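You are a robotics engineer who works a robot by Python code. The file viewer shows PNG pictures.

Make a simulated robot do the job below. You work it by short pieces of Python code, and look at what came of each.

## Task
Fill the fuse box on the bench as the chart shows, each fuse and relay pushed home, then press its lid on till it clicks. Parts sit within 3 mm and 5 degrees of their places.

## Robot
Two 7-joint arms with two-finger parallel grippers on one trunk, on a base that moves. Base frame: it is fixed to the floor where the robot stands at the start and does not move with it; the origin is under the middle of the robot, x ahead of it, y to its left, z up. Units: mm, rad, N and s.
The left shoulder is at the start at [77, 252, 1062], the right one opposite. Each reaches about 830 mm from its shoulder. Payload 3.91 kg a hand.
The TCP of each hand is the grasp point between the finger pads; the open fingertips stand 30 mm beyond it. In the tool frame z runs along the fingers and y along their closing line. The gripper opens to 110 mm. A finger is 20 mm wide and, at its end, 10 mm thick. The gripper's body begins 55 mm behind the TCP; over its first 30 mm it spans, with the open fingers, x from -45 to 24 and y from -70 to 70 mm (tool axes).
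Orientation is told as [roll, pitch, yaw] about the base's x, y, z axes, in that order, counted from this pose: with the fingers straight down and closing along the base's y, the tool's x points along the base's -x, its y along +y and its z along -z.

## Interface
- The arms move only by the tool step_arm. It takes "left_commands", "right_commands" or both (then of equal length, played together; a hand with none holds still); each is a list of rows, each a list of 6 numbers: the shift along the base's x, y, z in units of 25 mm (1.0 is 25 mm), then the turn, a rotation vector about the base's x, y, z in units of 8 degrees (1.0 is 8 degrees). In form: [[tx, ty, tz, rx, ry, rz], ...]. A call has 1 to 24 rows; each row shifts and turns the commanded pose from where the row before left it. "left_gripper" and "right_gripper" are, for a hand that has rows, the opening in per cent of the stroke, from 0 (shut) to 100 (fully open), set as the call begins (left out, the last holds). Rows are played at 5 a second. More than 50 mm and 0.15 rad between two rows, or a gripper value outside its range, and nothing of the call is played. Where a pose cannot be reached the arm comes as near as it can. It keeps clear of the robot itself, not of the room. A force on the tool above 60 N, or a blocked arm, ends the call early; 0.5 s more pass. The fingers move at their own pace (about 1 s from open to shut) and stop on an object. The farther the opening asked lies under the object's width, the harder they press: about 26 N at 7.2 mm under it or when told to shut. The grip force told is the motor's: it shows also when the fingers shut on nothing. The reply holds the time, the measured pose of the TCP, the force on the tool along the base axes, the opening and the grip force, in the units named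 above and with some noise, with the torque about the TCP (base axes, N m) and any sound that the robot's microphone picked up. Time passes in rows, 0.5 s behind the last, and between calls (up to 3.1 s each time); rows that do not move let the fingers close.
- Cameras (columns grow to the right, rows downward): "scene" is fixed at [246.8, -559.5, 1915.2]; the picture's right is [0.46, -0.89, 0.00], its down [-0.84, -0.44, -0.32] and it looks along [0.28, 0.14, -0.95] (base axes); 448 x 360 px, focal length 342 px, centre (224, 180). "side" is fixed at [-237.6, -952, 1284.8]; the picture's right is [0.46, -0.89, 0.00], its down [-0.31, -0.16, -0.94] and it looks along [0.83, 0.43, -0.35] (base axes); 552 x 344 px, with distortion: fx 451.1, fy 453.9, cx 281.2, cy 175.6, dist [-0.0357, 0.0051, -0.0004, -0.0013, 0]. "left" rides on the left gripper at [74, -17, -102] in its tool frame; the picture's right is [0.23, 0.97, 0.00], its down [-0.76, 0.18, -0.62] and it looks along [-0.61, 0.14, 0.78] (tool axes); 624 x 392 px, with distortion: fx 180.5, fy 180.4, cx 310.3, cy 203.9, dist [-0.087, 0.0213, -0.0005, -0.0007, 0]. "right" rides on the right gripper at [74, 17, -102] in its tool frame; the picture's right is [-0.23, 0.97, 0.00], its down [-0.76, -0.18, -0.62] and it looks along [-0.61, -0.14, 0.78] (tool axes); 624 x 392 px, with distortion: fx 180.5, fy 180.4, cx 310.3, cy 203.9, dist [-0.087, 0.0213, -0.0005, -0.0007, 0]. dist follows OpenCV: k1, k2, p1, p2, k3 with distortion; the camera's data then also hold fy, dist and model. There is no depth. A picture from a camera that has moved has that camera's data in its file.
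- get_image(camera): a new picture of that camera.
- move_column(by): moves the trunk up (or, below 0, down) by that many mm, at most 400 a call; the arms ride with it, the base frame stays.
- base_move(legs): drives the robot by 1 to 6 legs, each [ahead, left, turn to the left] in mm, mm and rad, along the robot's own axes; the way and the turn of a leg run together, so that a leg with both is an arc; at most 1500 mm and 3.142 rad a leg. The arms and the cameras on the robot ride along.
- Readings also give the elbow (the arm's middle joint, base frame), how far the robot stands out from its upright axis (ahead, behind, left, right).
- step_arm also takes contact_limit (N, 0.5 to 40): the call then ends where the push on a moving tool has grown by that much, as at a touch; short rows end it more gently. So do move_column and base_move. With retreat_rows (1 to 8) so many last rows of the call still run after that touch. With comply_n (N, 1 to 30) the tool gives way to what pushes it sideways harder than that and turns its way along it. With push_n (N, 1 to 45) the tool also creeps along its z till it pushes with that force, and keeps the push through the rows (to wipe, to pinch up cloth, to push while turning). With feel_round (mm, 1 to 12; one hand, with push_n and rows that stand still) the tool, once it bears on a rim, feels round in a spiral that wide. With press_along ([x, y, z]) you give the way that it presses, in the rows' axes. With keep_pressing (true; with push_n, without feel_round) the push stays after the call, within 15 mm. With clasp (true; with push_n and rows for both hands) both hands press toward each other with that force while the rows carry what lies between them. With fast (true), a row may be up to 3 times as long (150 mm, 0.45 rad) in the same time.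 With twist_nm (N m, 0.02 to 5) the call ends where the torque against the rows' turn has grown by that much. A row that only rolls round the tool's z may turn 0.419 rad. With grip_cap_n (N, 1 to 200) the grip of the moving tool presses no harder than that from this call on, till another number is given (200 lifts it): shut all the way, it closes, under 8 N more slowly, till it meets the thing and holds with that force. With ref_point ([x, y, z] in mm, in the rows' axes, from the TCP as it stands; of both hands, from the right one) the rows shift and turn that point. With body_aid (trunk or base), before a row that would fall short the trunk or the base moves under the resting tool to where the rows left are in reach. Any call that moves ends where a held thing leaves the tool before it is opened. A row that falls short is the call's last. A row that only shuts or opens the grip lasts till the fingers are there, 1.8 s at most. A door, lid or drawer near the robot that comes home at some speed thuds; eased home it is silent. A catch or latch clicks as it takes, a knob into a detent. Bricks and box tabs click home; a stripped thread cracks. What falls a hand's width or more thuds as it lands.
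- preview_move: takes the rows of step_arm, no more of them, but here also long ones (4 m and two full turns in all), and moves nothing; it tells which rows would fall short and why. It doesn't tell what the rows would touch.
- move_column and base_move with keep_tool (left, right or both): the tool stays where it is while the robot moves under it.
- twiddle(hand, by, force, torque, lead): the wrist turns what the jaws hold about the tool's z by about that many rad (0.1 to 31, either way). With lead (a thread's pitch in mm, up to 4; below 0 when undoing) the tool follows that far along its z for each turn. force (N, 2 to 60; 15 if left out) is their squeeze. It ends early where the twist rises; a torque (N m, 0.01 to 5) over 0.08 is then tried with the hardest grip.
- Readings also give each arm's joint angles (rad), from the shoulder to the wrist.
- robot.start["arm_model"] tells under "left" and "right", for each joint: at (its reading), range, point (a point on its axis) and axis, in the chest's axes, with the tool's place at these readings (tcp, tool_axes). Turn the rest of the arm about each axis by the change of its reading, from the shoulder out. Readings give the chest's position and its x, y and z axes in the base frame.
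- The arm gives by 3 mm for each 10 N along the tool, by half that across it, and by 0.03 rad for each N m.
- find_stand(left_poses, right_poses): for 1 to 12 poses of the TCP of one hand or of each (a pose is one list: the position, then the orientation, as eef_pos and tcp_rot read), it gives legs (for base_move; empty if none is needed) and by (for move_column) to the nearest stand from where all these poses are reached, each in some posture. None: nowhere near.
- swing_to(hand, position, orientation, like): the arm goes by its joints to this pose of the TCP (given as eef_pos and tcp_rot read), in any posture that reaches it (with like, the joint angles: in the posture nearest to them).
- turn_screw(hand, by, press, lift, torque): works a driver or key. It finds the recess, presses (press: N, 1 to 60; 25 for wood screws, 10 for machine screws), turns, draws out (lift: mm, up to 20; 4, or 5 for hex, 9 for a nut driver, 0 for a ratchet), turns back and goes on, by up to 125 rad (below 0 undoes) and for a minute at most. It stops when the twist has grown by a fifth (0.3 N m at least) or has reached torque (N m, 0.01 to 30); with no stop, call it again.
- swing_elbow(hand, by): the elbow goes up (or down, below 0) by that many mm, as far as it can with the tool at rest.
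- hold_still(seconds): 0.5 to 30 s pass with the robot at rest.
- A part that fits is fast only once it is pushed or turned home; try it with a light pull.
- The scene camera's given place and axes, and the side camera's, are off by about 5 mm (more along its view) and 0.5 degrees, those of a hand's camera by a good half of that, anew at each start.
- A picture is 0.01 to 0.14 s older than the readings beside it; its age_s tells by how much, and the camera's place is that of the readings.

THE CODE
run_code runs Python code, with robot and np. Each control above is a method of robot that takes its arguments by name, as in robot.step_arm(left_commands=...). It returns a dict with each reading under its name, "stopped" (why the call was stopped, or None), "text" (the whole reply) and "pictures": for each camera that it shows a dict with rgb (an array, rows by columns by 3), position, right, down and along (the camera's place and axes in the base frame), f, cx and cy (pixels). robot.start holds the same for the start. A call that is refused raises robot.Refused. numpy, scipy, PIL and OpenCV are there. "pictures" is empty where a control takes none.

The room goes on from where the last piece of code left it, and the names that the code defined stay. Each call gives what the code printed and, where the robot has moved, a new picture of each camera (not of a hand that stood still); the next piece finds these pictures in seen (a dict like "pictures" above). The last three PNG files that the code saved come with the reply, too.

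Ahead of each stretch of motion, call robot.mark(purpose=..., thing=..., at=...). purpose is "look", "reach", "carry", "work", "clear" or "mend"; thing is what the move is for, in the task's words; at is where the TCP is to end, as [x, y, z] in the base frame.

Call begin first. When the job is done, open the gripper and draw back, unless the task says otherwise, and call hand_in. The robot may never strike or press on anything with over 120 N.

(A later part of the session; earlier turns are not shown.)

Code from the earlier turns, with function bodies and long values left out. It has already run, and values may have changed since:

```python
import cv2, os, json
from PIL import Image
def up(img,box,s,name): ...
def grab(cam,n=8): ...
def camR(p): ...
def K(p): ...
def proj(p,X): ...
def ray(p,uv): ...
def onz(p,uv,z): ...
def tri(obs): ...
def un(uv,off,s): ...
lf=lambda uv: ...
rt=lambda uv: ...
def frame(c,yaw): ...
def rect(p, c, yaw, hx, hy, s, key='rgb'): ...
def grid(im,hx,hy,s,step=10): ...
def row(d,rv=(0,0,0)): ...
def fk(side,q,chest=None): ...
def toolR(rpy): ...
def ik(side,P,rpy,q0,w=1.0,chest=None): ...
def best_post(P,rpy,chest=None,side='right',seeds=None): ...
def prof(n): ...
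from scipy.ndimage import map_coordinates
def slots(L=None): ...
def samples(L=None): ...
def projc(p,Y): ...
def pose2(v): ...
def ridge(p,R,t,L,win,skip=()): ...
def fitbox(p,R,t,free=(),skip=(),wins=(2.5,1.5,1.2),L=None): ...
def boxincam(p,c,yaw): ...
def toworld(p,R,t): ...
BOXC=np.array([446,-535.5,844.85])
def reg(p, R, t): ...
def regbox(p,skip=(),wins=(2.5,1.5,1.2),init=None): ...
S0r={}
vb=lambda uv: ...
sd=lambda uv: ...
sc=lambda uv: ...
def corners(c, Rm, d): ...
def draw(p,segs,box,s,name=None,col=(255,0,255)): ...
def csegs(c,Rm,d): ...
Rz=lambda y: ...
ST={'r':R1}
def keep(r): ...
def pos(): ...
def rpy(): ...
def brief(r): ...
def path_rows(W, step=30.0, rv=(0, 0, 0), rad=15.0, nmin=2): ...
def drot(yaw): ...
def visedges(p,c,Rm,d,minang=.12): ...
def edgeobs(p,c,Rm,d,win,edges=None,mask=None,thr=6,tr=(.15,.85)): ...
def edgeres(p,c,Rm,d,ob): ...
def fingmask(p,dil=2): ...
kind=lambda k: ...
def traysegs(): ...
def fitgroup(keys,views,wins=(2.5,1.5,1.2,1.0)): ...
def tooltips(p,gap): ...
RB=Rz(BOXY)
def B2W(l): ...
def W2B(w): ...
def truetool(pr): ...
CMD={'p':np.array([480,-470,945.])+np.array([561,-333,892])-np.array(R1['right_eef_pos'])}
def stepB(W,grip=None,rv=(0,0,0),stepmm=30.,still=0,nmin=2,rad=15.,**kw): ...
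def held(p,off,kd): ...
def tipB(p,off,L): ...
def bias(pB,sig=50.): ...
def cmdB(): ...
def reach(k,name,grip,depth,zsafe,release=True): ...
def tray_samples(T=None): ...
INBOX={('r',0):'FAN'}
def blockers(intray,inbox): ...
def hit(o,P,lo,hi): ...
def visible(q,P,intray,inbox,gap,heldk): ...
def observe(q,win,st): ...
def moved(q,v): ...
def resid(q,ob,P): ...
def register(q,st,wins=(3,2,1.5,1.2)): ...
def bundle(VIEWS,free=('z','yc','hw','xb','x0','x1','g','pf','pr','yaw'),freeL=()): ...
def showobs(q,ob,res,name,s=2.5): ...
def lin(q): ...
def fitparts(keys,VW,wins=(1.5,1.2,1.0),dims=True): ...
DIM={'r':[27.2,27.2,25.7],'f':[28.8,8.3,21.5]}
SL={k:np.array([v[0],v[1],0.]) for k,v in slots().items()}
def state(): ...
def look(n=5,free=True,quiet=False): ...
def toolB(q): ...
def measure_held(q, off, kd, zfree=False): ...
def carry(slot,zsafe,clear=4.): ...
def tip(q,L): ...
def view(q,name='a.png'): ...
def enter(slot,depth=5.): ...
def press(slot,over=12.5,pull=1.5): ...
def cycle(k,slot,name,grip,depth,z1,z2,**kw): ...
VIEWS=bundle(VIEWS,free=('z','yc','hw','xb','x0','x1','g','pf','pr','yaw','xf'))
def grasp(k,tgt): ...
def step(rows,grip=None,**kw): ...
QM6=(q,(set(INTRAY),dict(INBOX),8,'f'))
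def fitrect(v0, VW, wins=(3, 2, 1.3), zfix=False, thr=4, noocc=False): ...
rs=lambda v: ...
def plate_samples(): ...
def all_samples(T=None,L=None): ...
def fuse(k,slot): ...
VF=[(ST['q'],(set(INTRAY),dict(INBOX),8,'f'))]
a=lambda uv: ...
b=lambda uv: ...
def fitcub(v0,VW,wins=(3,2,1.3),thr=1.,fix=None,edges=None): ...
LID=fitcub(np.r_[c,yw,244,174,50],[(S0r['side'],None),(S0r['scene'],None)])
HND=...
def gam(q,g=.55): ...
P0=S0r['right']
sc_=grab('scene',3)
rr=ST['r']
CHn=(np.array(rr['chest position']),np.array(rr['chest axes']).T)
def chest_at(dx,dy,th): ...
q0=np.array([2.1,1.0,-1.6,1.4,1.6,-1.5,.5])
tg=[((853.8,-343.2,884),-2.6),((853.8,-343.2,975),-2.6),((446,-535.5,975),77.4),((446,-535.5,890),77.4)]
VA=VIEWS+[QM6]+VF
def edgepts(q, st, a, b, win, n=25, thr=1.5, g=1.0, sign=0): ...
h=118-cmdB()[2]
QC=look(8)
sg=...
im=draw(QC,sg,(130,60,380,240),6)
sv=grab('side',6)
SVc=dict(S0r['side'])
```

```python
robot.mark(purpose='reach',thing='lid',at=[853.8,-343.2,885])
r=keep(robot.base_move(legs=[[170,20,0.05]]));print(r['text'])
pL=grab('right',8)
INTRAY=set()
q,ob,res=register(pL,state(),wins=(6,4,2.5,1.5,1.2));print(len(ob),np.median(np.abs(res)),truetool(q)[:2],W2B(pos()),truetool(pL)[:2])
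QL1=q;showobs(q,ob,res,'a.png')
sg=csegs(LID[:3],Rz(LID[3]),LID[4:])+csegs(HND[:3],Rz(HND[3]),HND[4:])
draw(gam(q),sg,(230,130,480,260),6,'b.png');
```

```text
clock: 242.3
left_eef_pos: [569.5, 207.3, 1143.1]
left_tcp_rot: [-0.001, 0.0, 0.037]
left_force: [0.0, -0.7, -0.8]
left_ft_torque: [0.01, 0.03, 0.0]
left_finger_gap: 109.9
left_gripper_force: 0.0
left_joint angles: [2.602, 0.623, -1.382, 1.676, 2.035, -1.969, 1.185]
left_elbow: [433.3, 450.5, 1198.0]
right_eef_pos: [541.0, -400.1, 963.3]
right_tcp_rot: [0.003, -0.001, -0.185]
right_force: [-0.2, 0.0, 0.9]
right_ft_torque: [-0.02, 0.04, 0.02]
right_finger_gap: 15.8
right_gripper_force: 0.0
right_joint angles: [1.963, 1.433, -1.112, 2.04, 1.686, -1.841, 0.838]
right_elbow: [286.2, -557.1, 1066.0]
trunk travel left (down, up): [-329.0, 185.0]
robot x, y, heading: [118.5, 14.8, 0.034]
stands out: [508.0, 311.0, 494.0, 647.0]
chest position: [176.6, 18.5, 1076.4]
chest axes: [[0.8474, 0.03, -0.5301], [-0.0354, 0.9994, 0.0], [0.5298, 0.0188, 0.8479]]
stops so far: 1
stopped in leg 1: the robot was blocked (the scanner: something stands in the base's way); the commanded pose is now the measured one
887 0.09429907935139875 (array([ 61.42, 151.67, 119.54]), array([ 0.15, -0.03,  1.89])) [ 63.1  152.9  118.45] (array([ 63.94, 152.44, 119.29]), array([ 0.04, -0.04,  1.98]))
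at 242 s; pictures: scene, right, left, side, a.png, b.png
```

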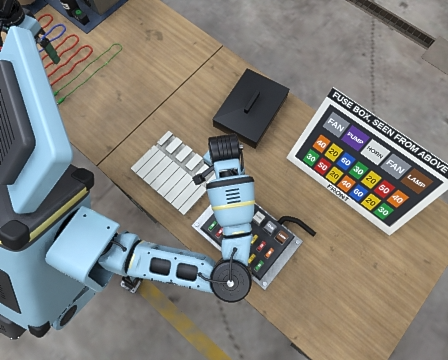

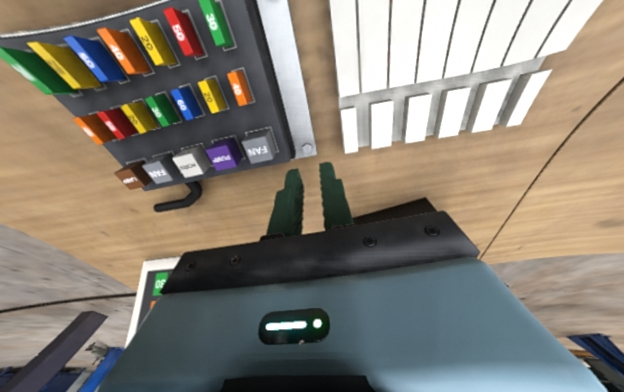

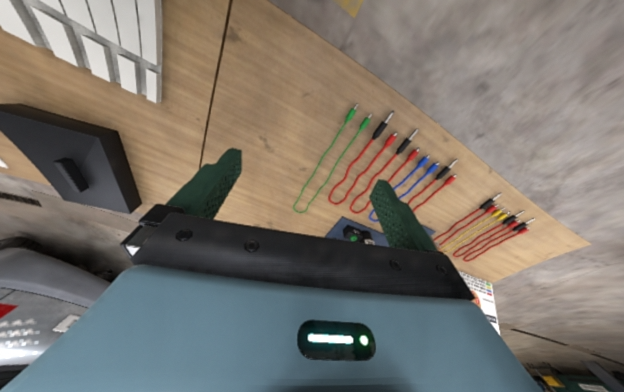

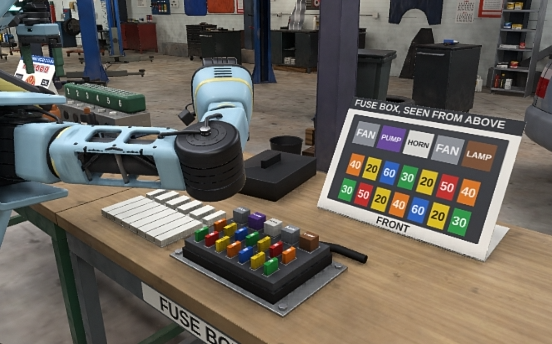

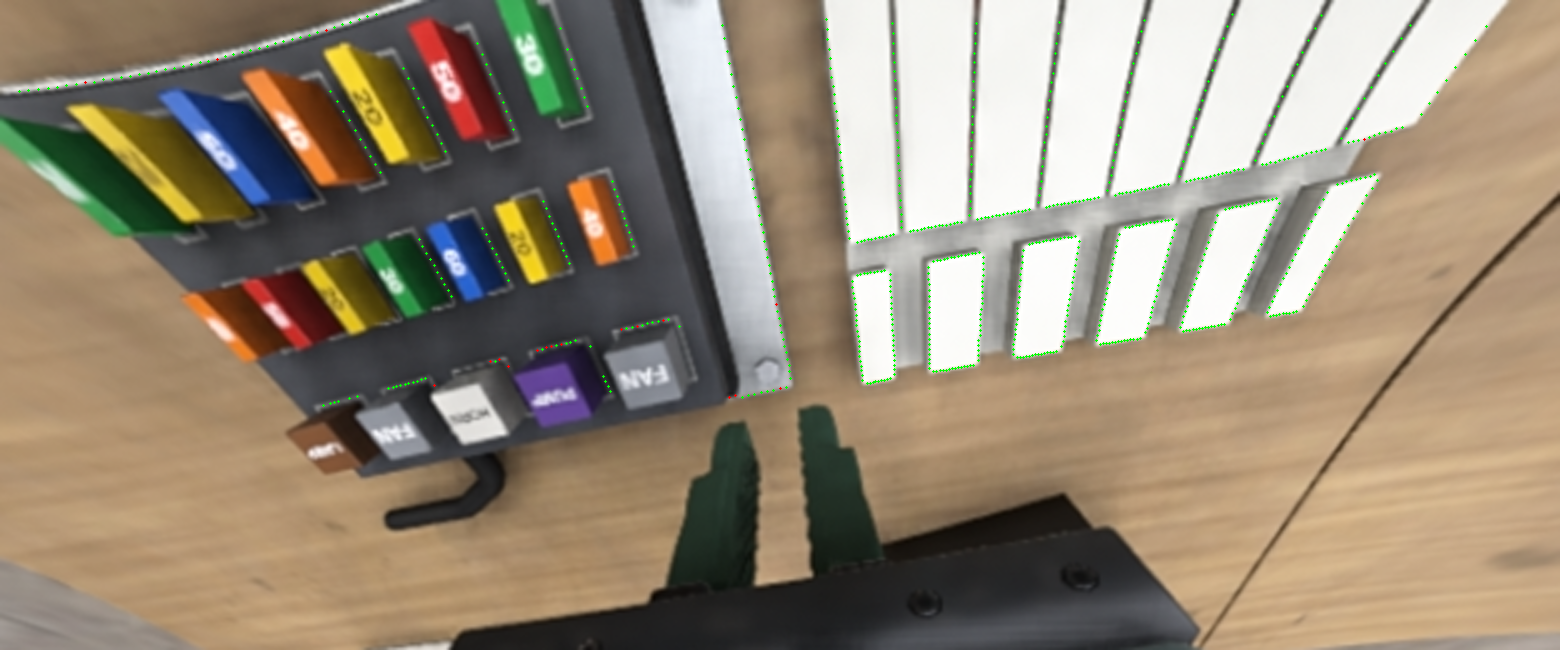

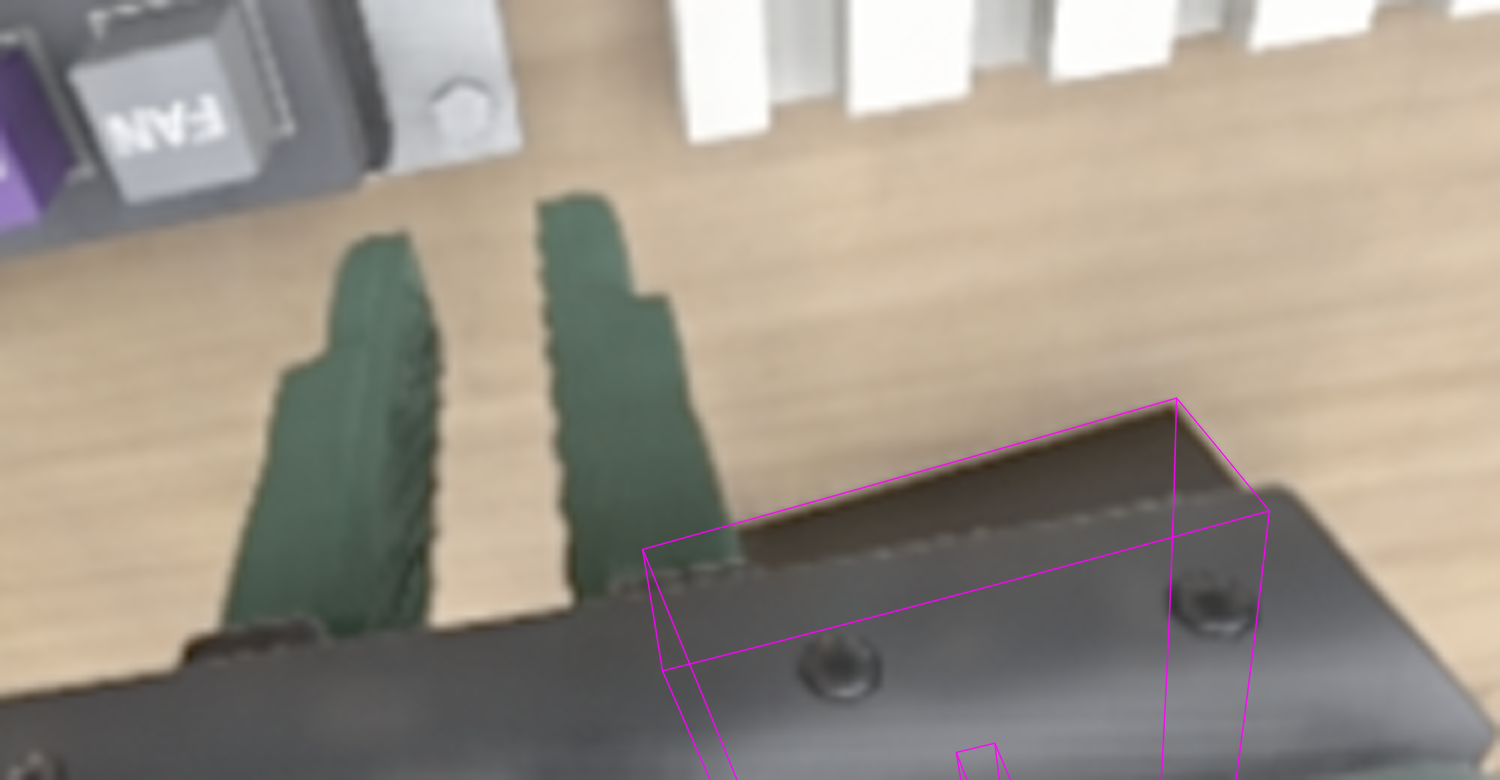

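```python
CMD['p']=pos().copy()
rr=ST['r'];CHn=(np.array(rr['chest position']),np.array(rr['chest axes']).T);bx,by,bh=rr['robot x, y, heading']
pv=robot.preview_move(right_commands=[row(np.array([855,-343,945])-pos(),drot(-2.6)),row([0,0,-60])]);print(pv['text'])
ps=[[855,-343,885,0,0,np.radians(-2.6)],[855,-343,960,0,0,np.radians(-2.6)],[447,-535,975,0,0,np.radians(77.4)],[447,-535,890,0,0,np.radians(77.4)]]
print(robot.find_stand(right_poses=ps)['text'])
def chest_rel(dx,dy,th):
    R=Rz(th);b=np.array([bx,by,0]);return R@(CHn[0]-b)+b+Rz(np.degrees(bh))@[dx,dy,0],R@CHn[1]
for st_ in [(0,0,0),(0,0,10),(0,0,13),(0,0,16),(-10,0,18)]:
    print(st_)
    for P,yw in [((855,-343,884),-2.6),((855,-343,945),-2.6)]+tg[2:]:
        o=best_post(np.array(P),[0,0,np.radians(yw)],chest=chest_rel(*st_),seeds=[q0])[0];print('    ',*[np.round(x,2) for x in o])
```

```text
right hand would fall short: row 1, 2 (row 1: the arm is stretched; short by 23.0 mm and 0.017 rad; no clear posture reaches the last pose from here; it does with the base 100.0 mm ahead and 0.0 to the left; it does with the tool turned by [-0.017, -0.524, 0.0] rad about the base axes; with body_aid the robot looks for a place from which the rows are in reach)
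legs: [[0.0, -225.0, 0.0], [0.0, 0.0, 1.047]]
by: 0.0
(0, 0, 0)
     16.04 0.15 4 [ 2.14  0.29 -1.52  0.19  1.52 -1.56 -0.02] [ 531.92 -288.76 1069.91]
     19.06 0.15 4 [ 2.22  0.29 -1.36  0.19  1.35 -1.66 -0.03] [ 530.15 -288.39 1100.77]
     0.0 0.5 2 [ 1.28  2.06 -0.73  1.98  1.92 -1.47 -1.25] [ 138.02 -538.03 1185.54]
     0.0 0.48 4 [ 1.39  1.97 -1.02  2.03  1.75 -1.33 -1.2 ] [ 145.52 -551.43 1148.83]
(0, 0, 10)
     0.0 0.5 6 [ 2.24  0.73 -1.87  0.67  1.8  -1.5   0.18] [ 546.88 -354.35 1087.81]
     0.0 0.41 6 [ 2.37  0.69 -1.94  0.62  1.85 -1.59  0.15] [ 546.76 -345.82 1119.33]
     0.0 0.32 2 [ 1.73  2.25 -1.11  2.02  1.86 -1.59 -1.31] [ 138.01 -519.37 1151.95]
     0.0 0.35 2 [ 1.83  2.21 -1.4   2.07  1.69 -1.42 -1.28] [ 140.37 -527.   1122.41]
(0, 0, 13)
     0.0 0.51 6 [ 2.26  0.85 -1.86  0.79  1.77 -1.5   0.22] [ 547.83 -368.66 1089.6 ]
     0.0 0.41 6 [ 2.4   0.82 -1.93  0.75  1.81 -1.59  0.2 ] [ 547.26 -361.91 1120.79]
     0.01 0.25 2 [ 1.82  2.31 -1.17  2.02  1.83 -1.63 -1.33] [ 139.34 -512.14 1138.51]
     0.01 0.27 2 [ 1.91  2.3  -1.46  2.07  1.67 -1.45 -1.31] [ 139.62 -517.25 1112.87]
(0, 0, 16)
     0.0 0.5 6 [ 2.28  0.96 -1.85  0.88  1.74 -1.5   0.26] [ 548.83 -378.79 1089.39]
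     0.0 0.4 6 [ 2.42  0.94 -1.92  0.84  1.77 -1.6   0.24] [ 548.24 -373.18 1119.32]
     0.01 0.19 2 [ 1.91  2.38 -1.22  2.02  1.8  -1.68 -1.36] [ 141.68 -504.15 1123.89]
     0.01 0.19 2 [ 1.97  2.38 -1.49  2.06  1.66 -1.49 -1.35] [ 139.54 -506.54 1102.9 ]
(-10, 0, 18)
     0.0 0.5 6 [ 2.28  0.99 -1.85  0.84  1.74 -1.51  0.23] [ 547.98 -371.21 1088.1 ]
     0.0 0.4 6 [ 2.42  0.96 -1.92  0.81  1.77 -1.61  0.21] [ 547.66 -365.41 1117.66]
     0.01 0.17 2 [ 1.93  2.4  -1.23  1.99  1.79 -1.7  -1.37] [ 142.57 -501.34 1119.73]
     0.02 0.16 2 [ 1.98  2.4  -1.5   2.04  1.65 -1.5  -1.36] [ 139.72 -502.99 1100.36]
at 242 s; pictures: scene, side
```

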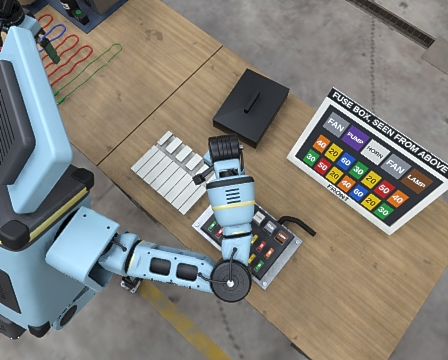

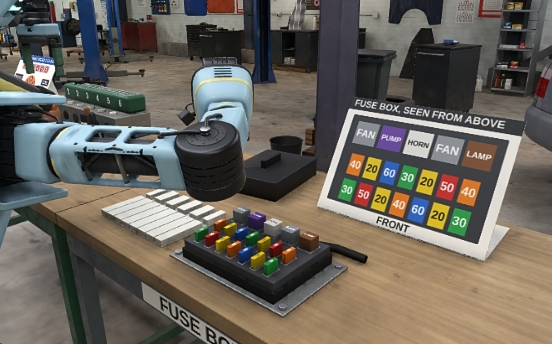

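```python
for leg in [(-16,-60,.175),(-16,-60,.2),(-18,-50,.21)]:
    d=Rz(np.degrees(leg[2]/2))@[leg[0],leg[1],0];st_=(d[0],d[1],np.degrees(leg[2]))
    b=np.array([bx,by,0])+Rz(np.degrees(bh))@d;n=np.array([np.cos(bh+leg[2]),np.sin(bh+leg[2]),0]);v=np.array([427.5,-30.3,0])-b
    print(leg,b,'leg dist %.0f along %.0f'%(np.linalg.norm(v),n@v))
    for P,yw in [((856,-343,884),-2.6),((856,-343,945),-2.6)]+tg[2:]:
        o=best_post(np.array(P),[0,0,np.radians(yw)],chest=chest_rel(*st_),seeds=[q0])[0];print('    ',*[np.round(x,2) for x in o])
```

```text
(-16, -60, 0.175) [109.89 -46.7    0.  ] leg dist 318 along 314
     0.0 0.51 6 [ 2.24  0.63 -1.87  0.67  1.81 -1.5   0.28] [ 550.63 -385.23 1088.92]
     0.0 0.42 6 [ 2.36  0.6  -1.94  0.62  1.87 -1.59  0.25] [ 549.51 -376.62 1121.  ]
     0.01 0.33 4 [ 1.7   2.22 -1.03  2.19  1.89 -1.57 -1.1 ] [ 141.29 -583.76 1155.07]
     0.01 0.28 4 [ 1.8   2.17 -1.35  2.24  1.68 -1.41 -1.07] [ 145.96 -592.3  1124.97]
(-16, -60, 0.2) [110.66 -46.8    0.  ] leg dist 317 along 312
     0.0 0.51 6 [ 2.25  0.7  -1.87  0.75  1.79 -1.49  0.31] [ 552.21 -394.9  1090.68]
     0.0 0.42 6 [ 2.37  0.67 -1.94  0.7   1.86 -1.58  0.28] [ 550.8  -387.4  1122.96]
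     0.01 0.32 2 [ 1.75  2.25 -1.07  2.19  1.88 -1.6  -1.11] [ 141.09 -580.47 1148.12]
     0.01 0.27 4 [ 1.85  2.22 -1.39  2.24  1.67 -1.43 -1.08] [ 144.38 -587.77 1119.56]
(-18, -50, 0.21) [107.6  -37.21   0.  ] leg dist 320 along 312
     0.0 0.51 6 [ 2.25  0.71 -1.87  0.72  1.79 -1.5   0.28] [ 550.75 -385.84 1089.7 ]
     0.0 0.42 6 [ 2.37  0.68 -1.94  0.67  1.85 -1.59  0.25] [ 549.64 -378.06 1121.7 ]
     0.01 0.31 2 [ 1.76  2.26 -1.09  2.16  1.87 -1.6  -1.15] [ 139.77 -569.73 1146.85]
     0.01 0.3 4 [ 1.86  2.23 -1.4   2.21  1.67 -1.43 -1.12] [ 142.53 -576.7  1118.54]
at 242 s; pictures: none, as the robot has not moved
```

```python
robot.mark(purpose='reach',thing='lid',at=[853.8,-343.2,885])
r=keep(robot.base_move(legs=[[-18,-55,0.2]]));print(r['text'])
CMD['p']=pos().copy()
pL=grab('right',8)
q,ob,res=register(pL,state(),wins=(6,4,2.5,1.5,1.2));print(len(ob),np.median(np.abs(res)),truetool(q)[:2],W2B(pos()),truetool(pL)[:2])
QL2=q;showobs(q,ob,res,'a.png')
sg=csegs(LID[:3],Rz(LID[3]),LID[4:])+csegs(HND[:3],Rz(HND[3]),HND[4:])
draw(gam(q),sg,(200,130,450,260),6,'b.png');
pv=robot.preview_move(right_commands=[row(np.array([856,-343,945])-pos(),drot(-2.6)),row([0,0,-60]),row([0,0,55]),row([-100,-30,35],(0,0,10)),row([-310,-162,0],(0,0,70)),row([0,0,-85])]);print(pv['text'])
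```

```text
clock: 243.8
left_eef_pos: [512.7, 235.4, 1143.3]
left_tcp_rot: [0.0, 0.001, 0.233]
left_force: [0.0, 0.0, -0.3]
left_ft_torque: [0.02, -0.02, 0.03]
left_finger_gap: 109.9
left_gripper_force: 0.0
left_joint angles: [2.602, 0.623, -1.382, 1.676, 2.035, -1.969, 1.185]
left_elbow: [328.8, 446.9, 1203.3]
right_eef_pos: [603.5, -366.5, 962.6]
right_tcp_rot: [0.0, -0.001, 0.009]
right_force: [0.4, 0.0, 0.5]
right_ft_torque: [0.03, -0.02, 0.0]
right_finger_gap: 15.8
right_gripper_force: 0.1
right_joint angles: [1.963, 1.433, -1.112, 2.04, 1.686, -1.841, 0.838]
right_elbow: [387.1, -567.8, 1070.2]
trunk travel left (down, up): [-329.0, 185.0]
robot x, y, heading: [105.2, -43.7, 0.234]
stands out: [507.0, 311.0, 494.0, 648.0]
chest position: [164.8, -26.0, 1076.6]
chest axes: [[0.825, 0.1961, -0.53], [-0.231, 0.973, 0.0004], [0.5158, 0.1221, 0.848]]
stops so far: 1
699 0.0824231696394964 (array([115.24, 199.06, 119.41]), array([ 0.19, -0.13, 13.28])) [116.74 199.35 117.75] (array([116.92, 199.  , 117.85]), array([ 0.1 ,  0.06, 13.36]))
every row is in reach
at 244 s; pictures: scene, right, left, side, a.png, b.png
```

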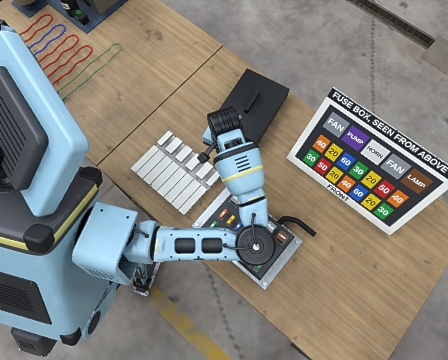

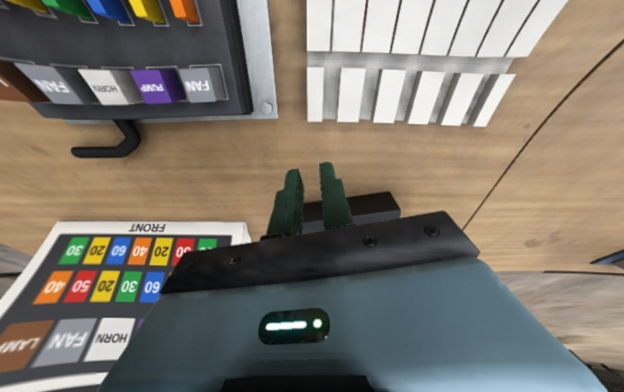

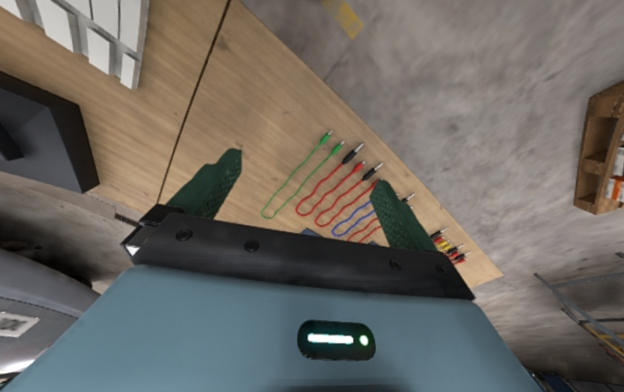

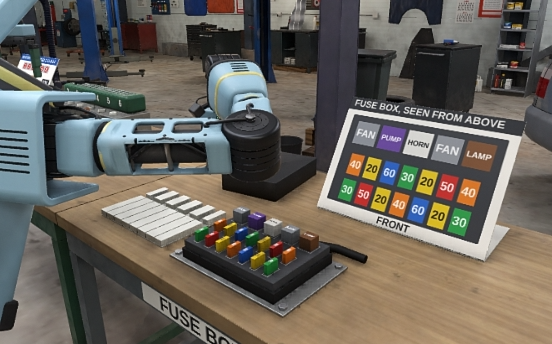

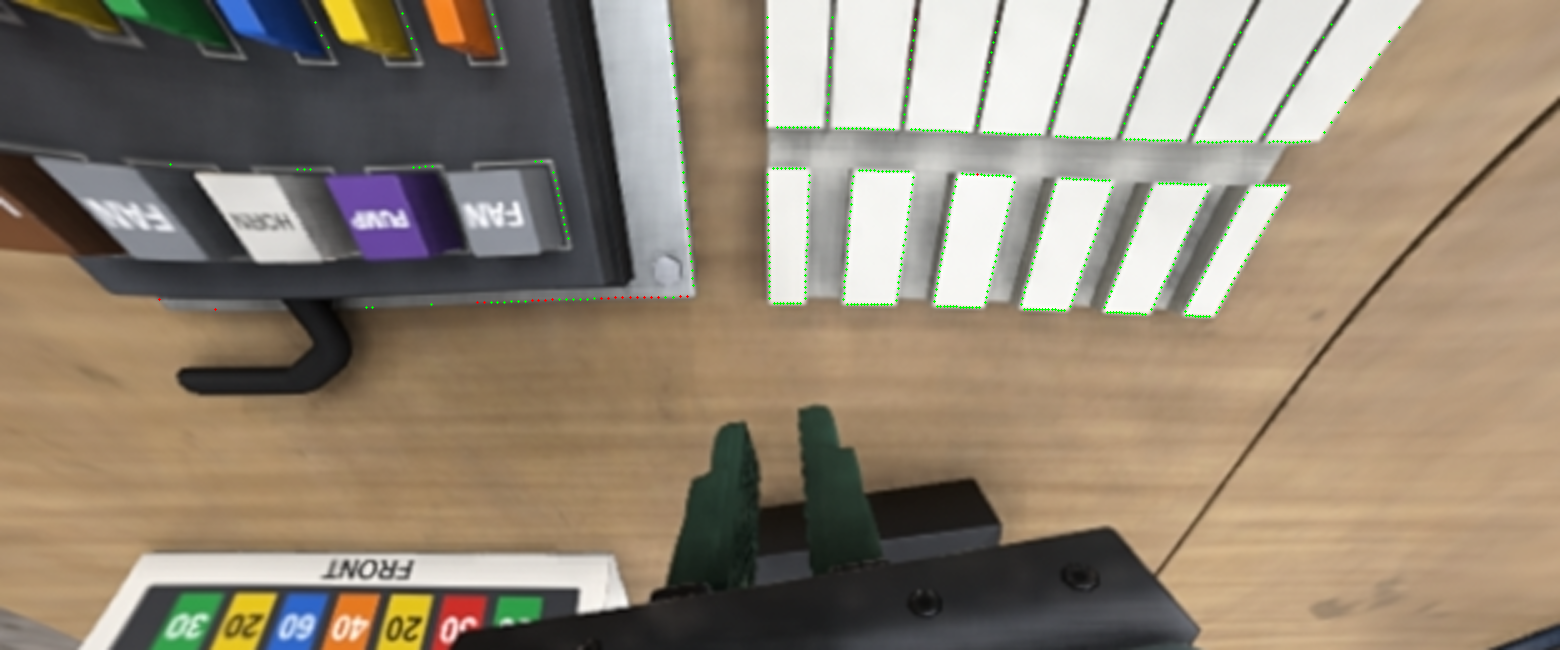

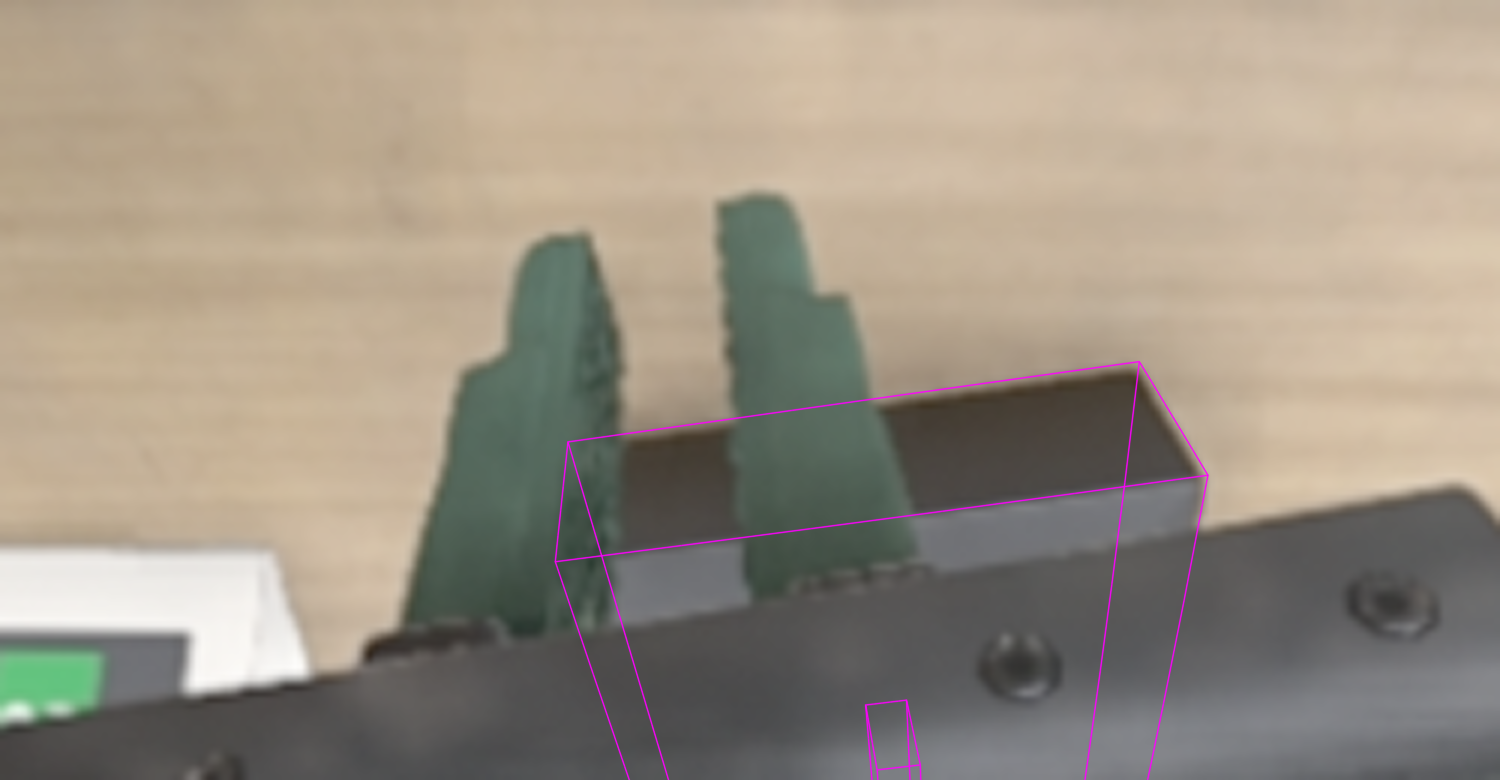

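```python
print('chart corner',onz(QL2,[(247,222)],800.5))
robot.mark(purpose='reach',thing='lid',at=[854.5,-343.2,885])
d=np.array([795,-341,938])-pos()
r=step(path_rows([d],step=32,rv=drot(-2.6)),grip=40);CMD['p']=CMD['p']+d
QL3=grab('right',10)
sg=csegs(LID[:3],Rz(LID[3]),LID[4:])+csegs(HND[:3],Rz(HND[3]),HND[4:])
draw(gam(QL3),sg,(160,40,460,250),5,'a.png');draw(gam(QL3,.45),[],(160,40,460,250),5,'b.png');
```

```text
chart corner [[ 753.45 -534.29  800.5 ]]
t 245.5 p [794.7, -342.1, 938.8] [0.001, 0.005, -0.039] F [-0.8, -0.1, 0.4] T [-0.01, 0.04, 0.0] gap 40.0 0.0 stop None ['stops so far: 1']
at 246 s; pictures: scene, right, side, a.png, b.png
```

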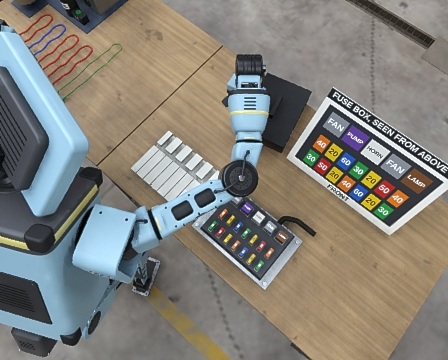

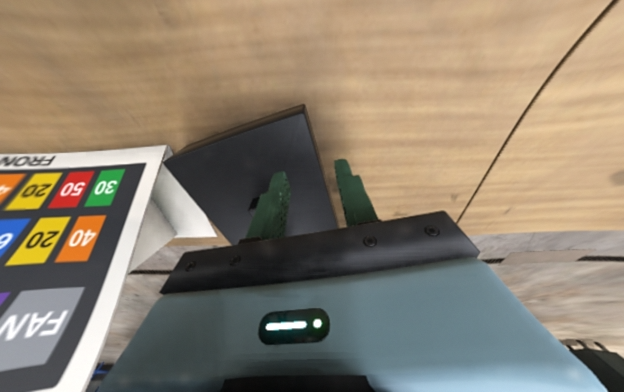

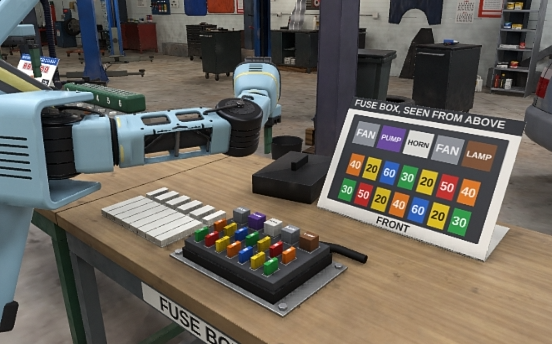

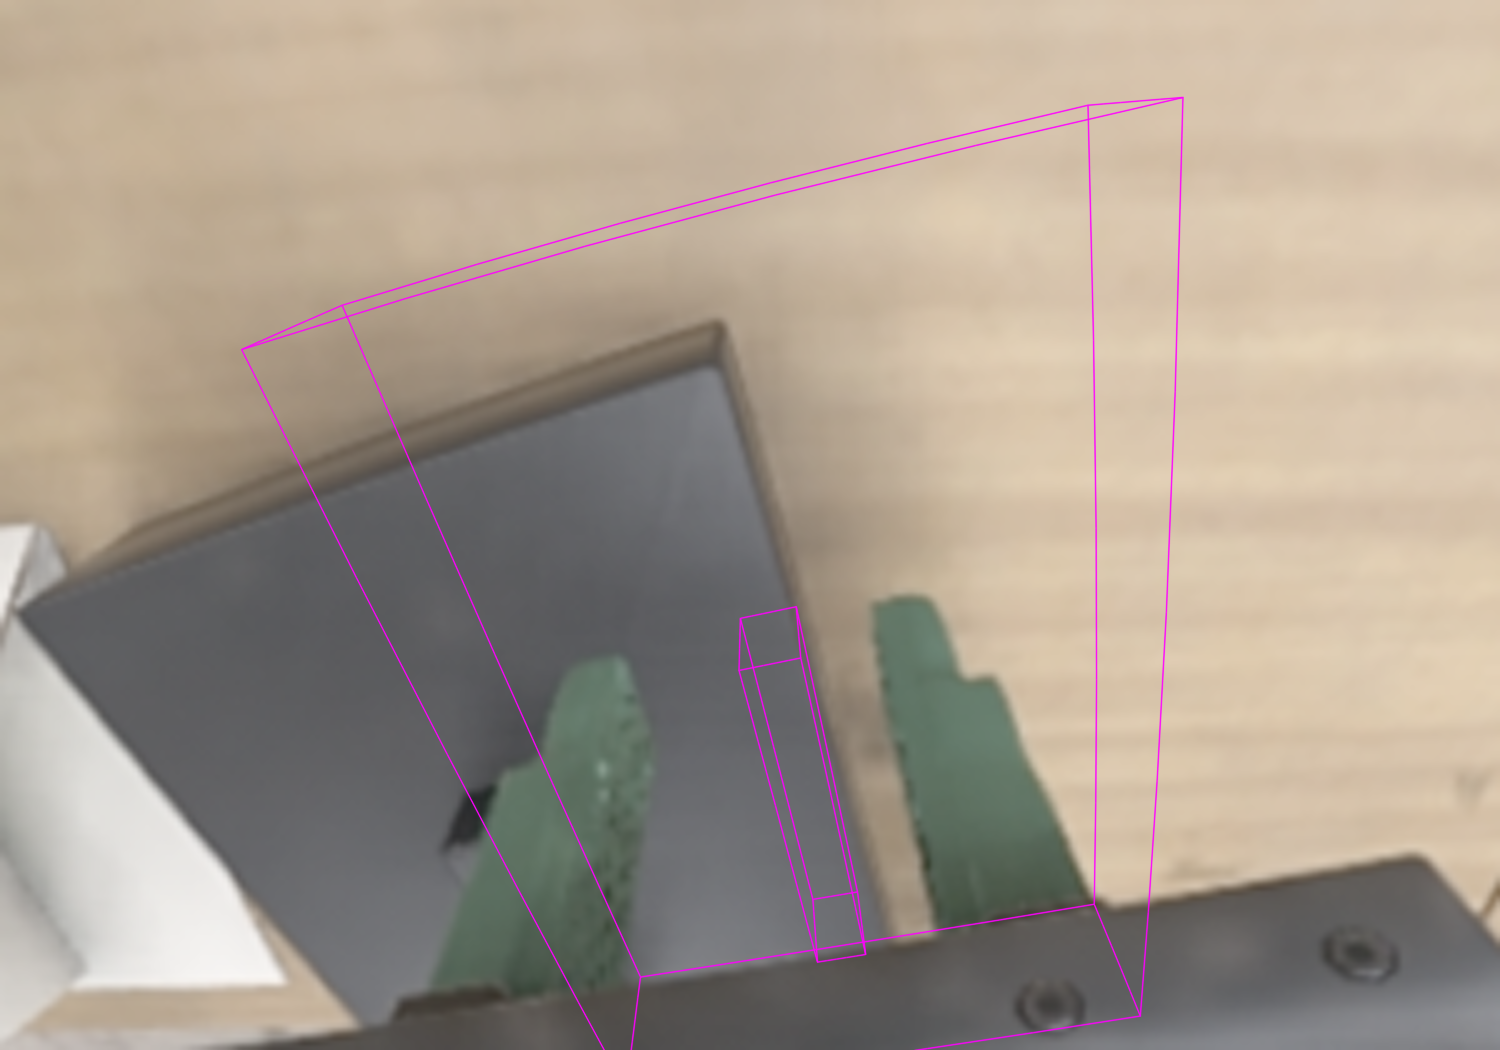

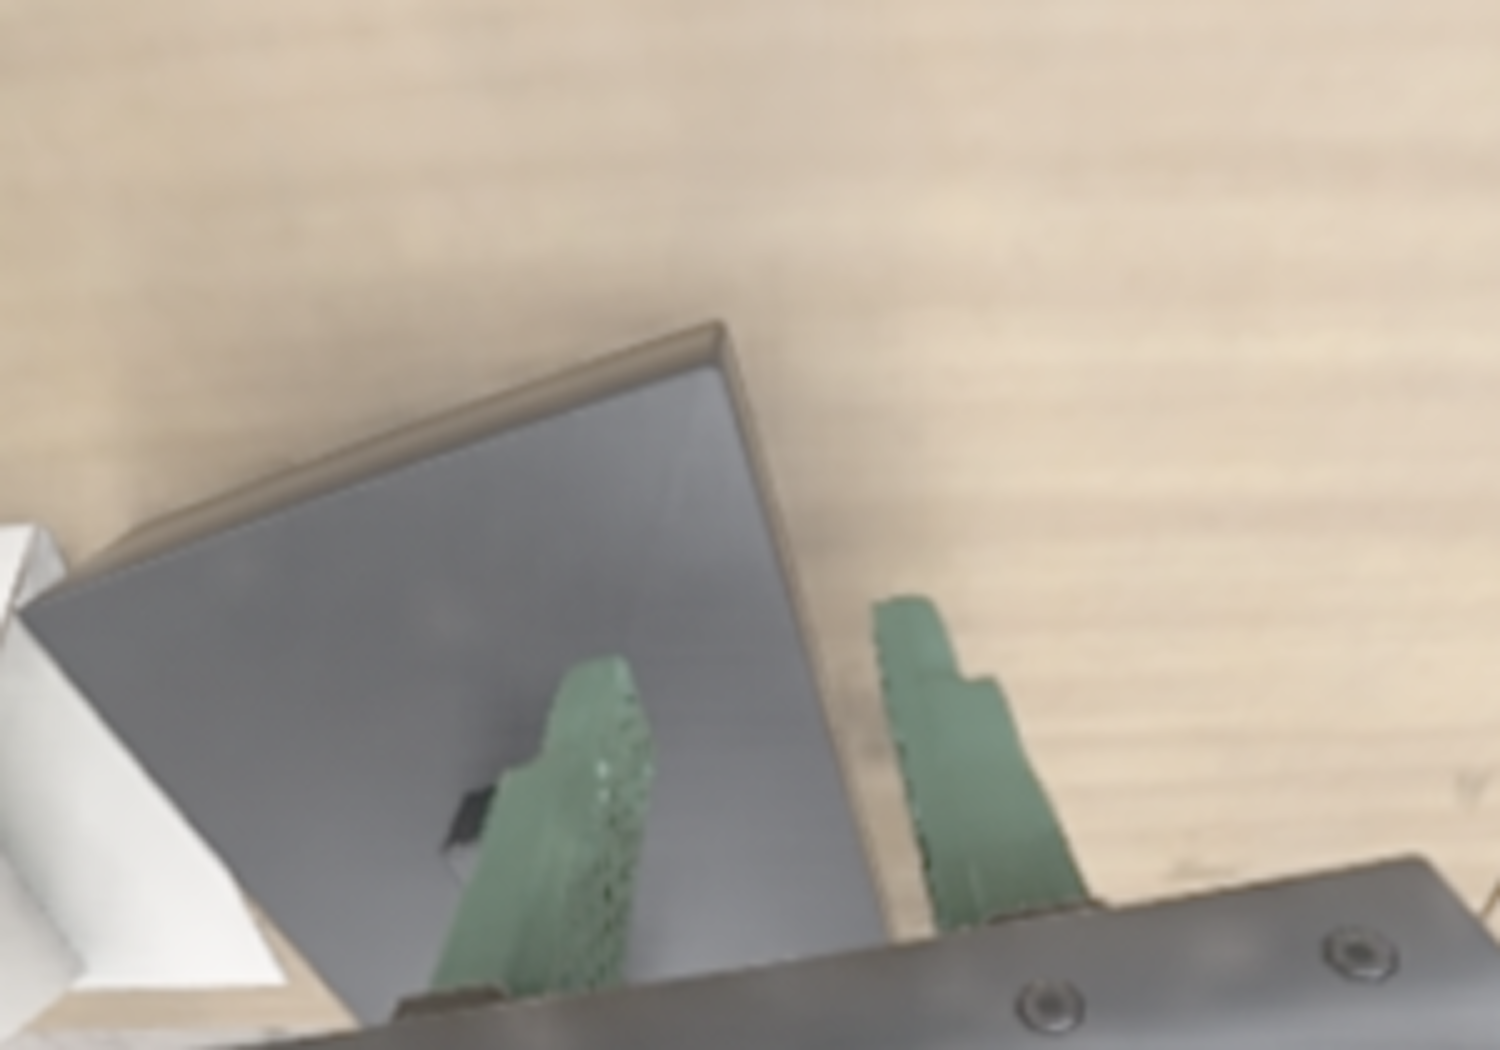

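```python
print(ST['r']['text'])
def fixedcam(c,n=6):
    g=grab(c,n);p=dict(S0r[c]);p.update(rgb=g['rgb'],avg=g['avg']);return p
SD=fixedcam('side');SC=fixedcam('scene')
dd=lambda a,b:np.clip(np.abs(a['avg']-b['avg']).max(2)*3,0,255).astype(np.uint8)
im=np.vstack([cv2.resize(SD['rgb'][80:330,80:552],None,fx=3,fy=3,interpolation=cv2.INTER_CUBIC),cv2.cvtColor(cv2.resize(dd(SD,SVc)[80:330,80:552],None,fx=3,fy=3),cv2.COLOR_GRAY2RGB)]);Image.fromarray(im).save('a.png')
up(SC['rgb'],(110,40,448,300),4,'b.png')
Q=onz(QL3,[un(u,(160,40),5) for u in [(715,365),(18,608),(885,935),(360,1022)]],852.0);print(Q,np.linalg.norm(Q[0]-Q[1]))
u=(Q[2]-Q[0])/np.linalg.norm(Q[2]-Q[0]);print(np.degrees(np.arctan2(u[1],u[0])),np.degrees(np.arctan2(*(Q[3]-Q[1])[[1,0]])),(Q[0]+Q[1])/2+u*122)
```

```text
clock: 245.5
left_eef_pos: [512.8, 235.8, 1143.1]
left_tcp_rot: [0.0, 0.001, 0.233]
left_force: [-0.2, 0.0, -0.5]
left_ft_torque: [0.01, 0.01, 0.02]
left_finger_gap: 109.9
left_gripper_force: 0.1
left_joint angles: [2.608, 0.621, -1.381, 1.67, 2.037, -1.972, 1.185]
left_elbow: [331.8, 446.9, 1200.5]
right_eef_pos: [794.7, -342.1, 938.8]
right_tcp_rot: [0.001, 0.005, -0.039]
right_force: [-0.8, -0.1, 0.4]
right_ft_torque: [-0.01, 0.04, 0.0]
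right_finger_gap: 40.0
right_gripper_force: 0.0
right_joint angles: [2.044, 0.902, -1.196, 1.18, 1.403, -1.836, 0.52]
right_elbow: [517.3, -451.8, 1054.2]
right joints allow a turn about the tool's z of: [2.443, -3.491]
trunk travel left (down, up): [-329.0, 185.0]
robot x, y, heading: [105.1, -43.9, 0.234]
stands out: [649.0, 311.0, 494.0, 568.0]
chest position: [164.7, -26.2, 1075.3]
chest axes: [[0.8236, 0.1957, -0.5324], [-0.2313, 0.9729, -0.0001], [0.5179, 0.1232, 0.8465]]
stops so far: 1
[[ 757.12 -338.09  852.  ]
 [ 759.78 -510.9   852.  ]
 [ 919.87 -334.74  852.  ]
 [ 915.06 -509.67  852.  ]] 172.82753687440876
1.182019995521032 0.4548401141678591 [ 880.42 -421.98  852.  ]
at 246 s; pictures: a.png, b.png
```

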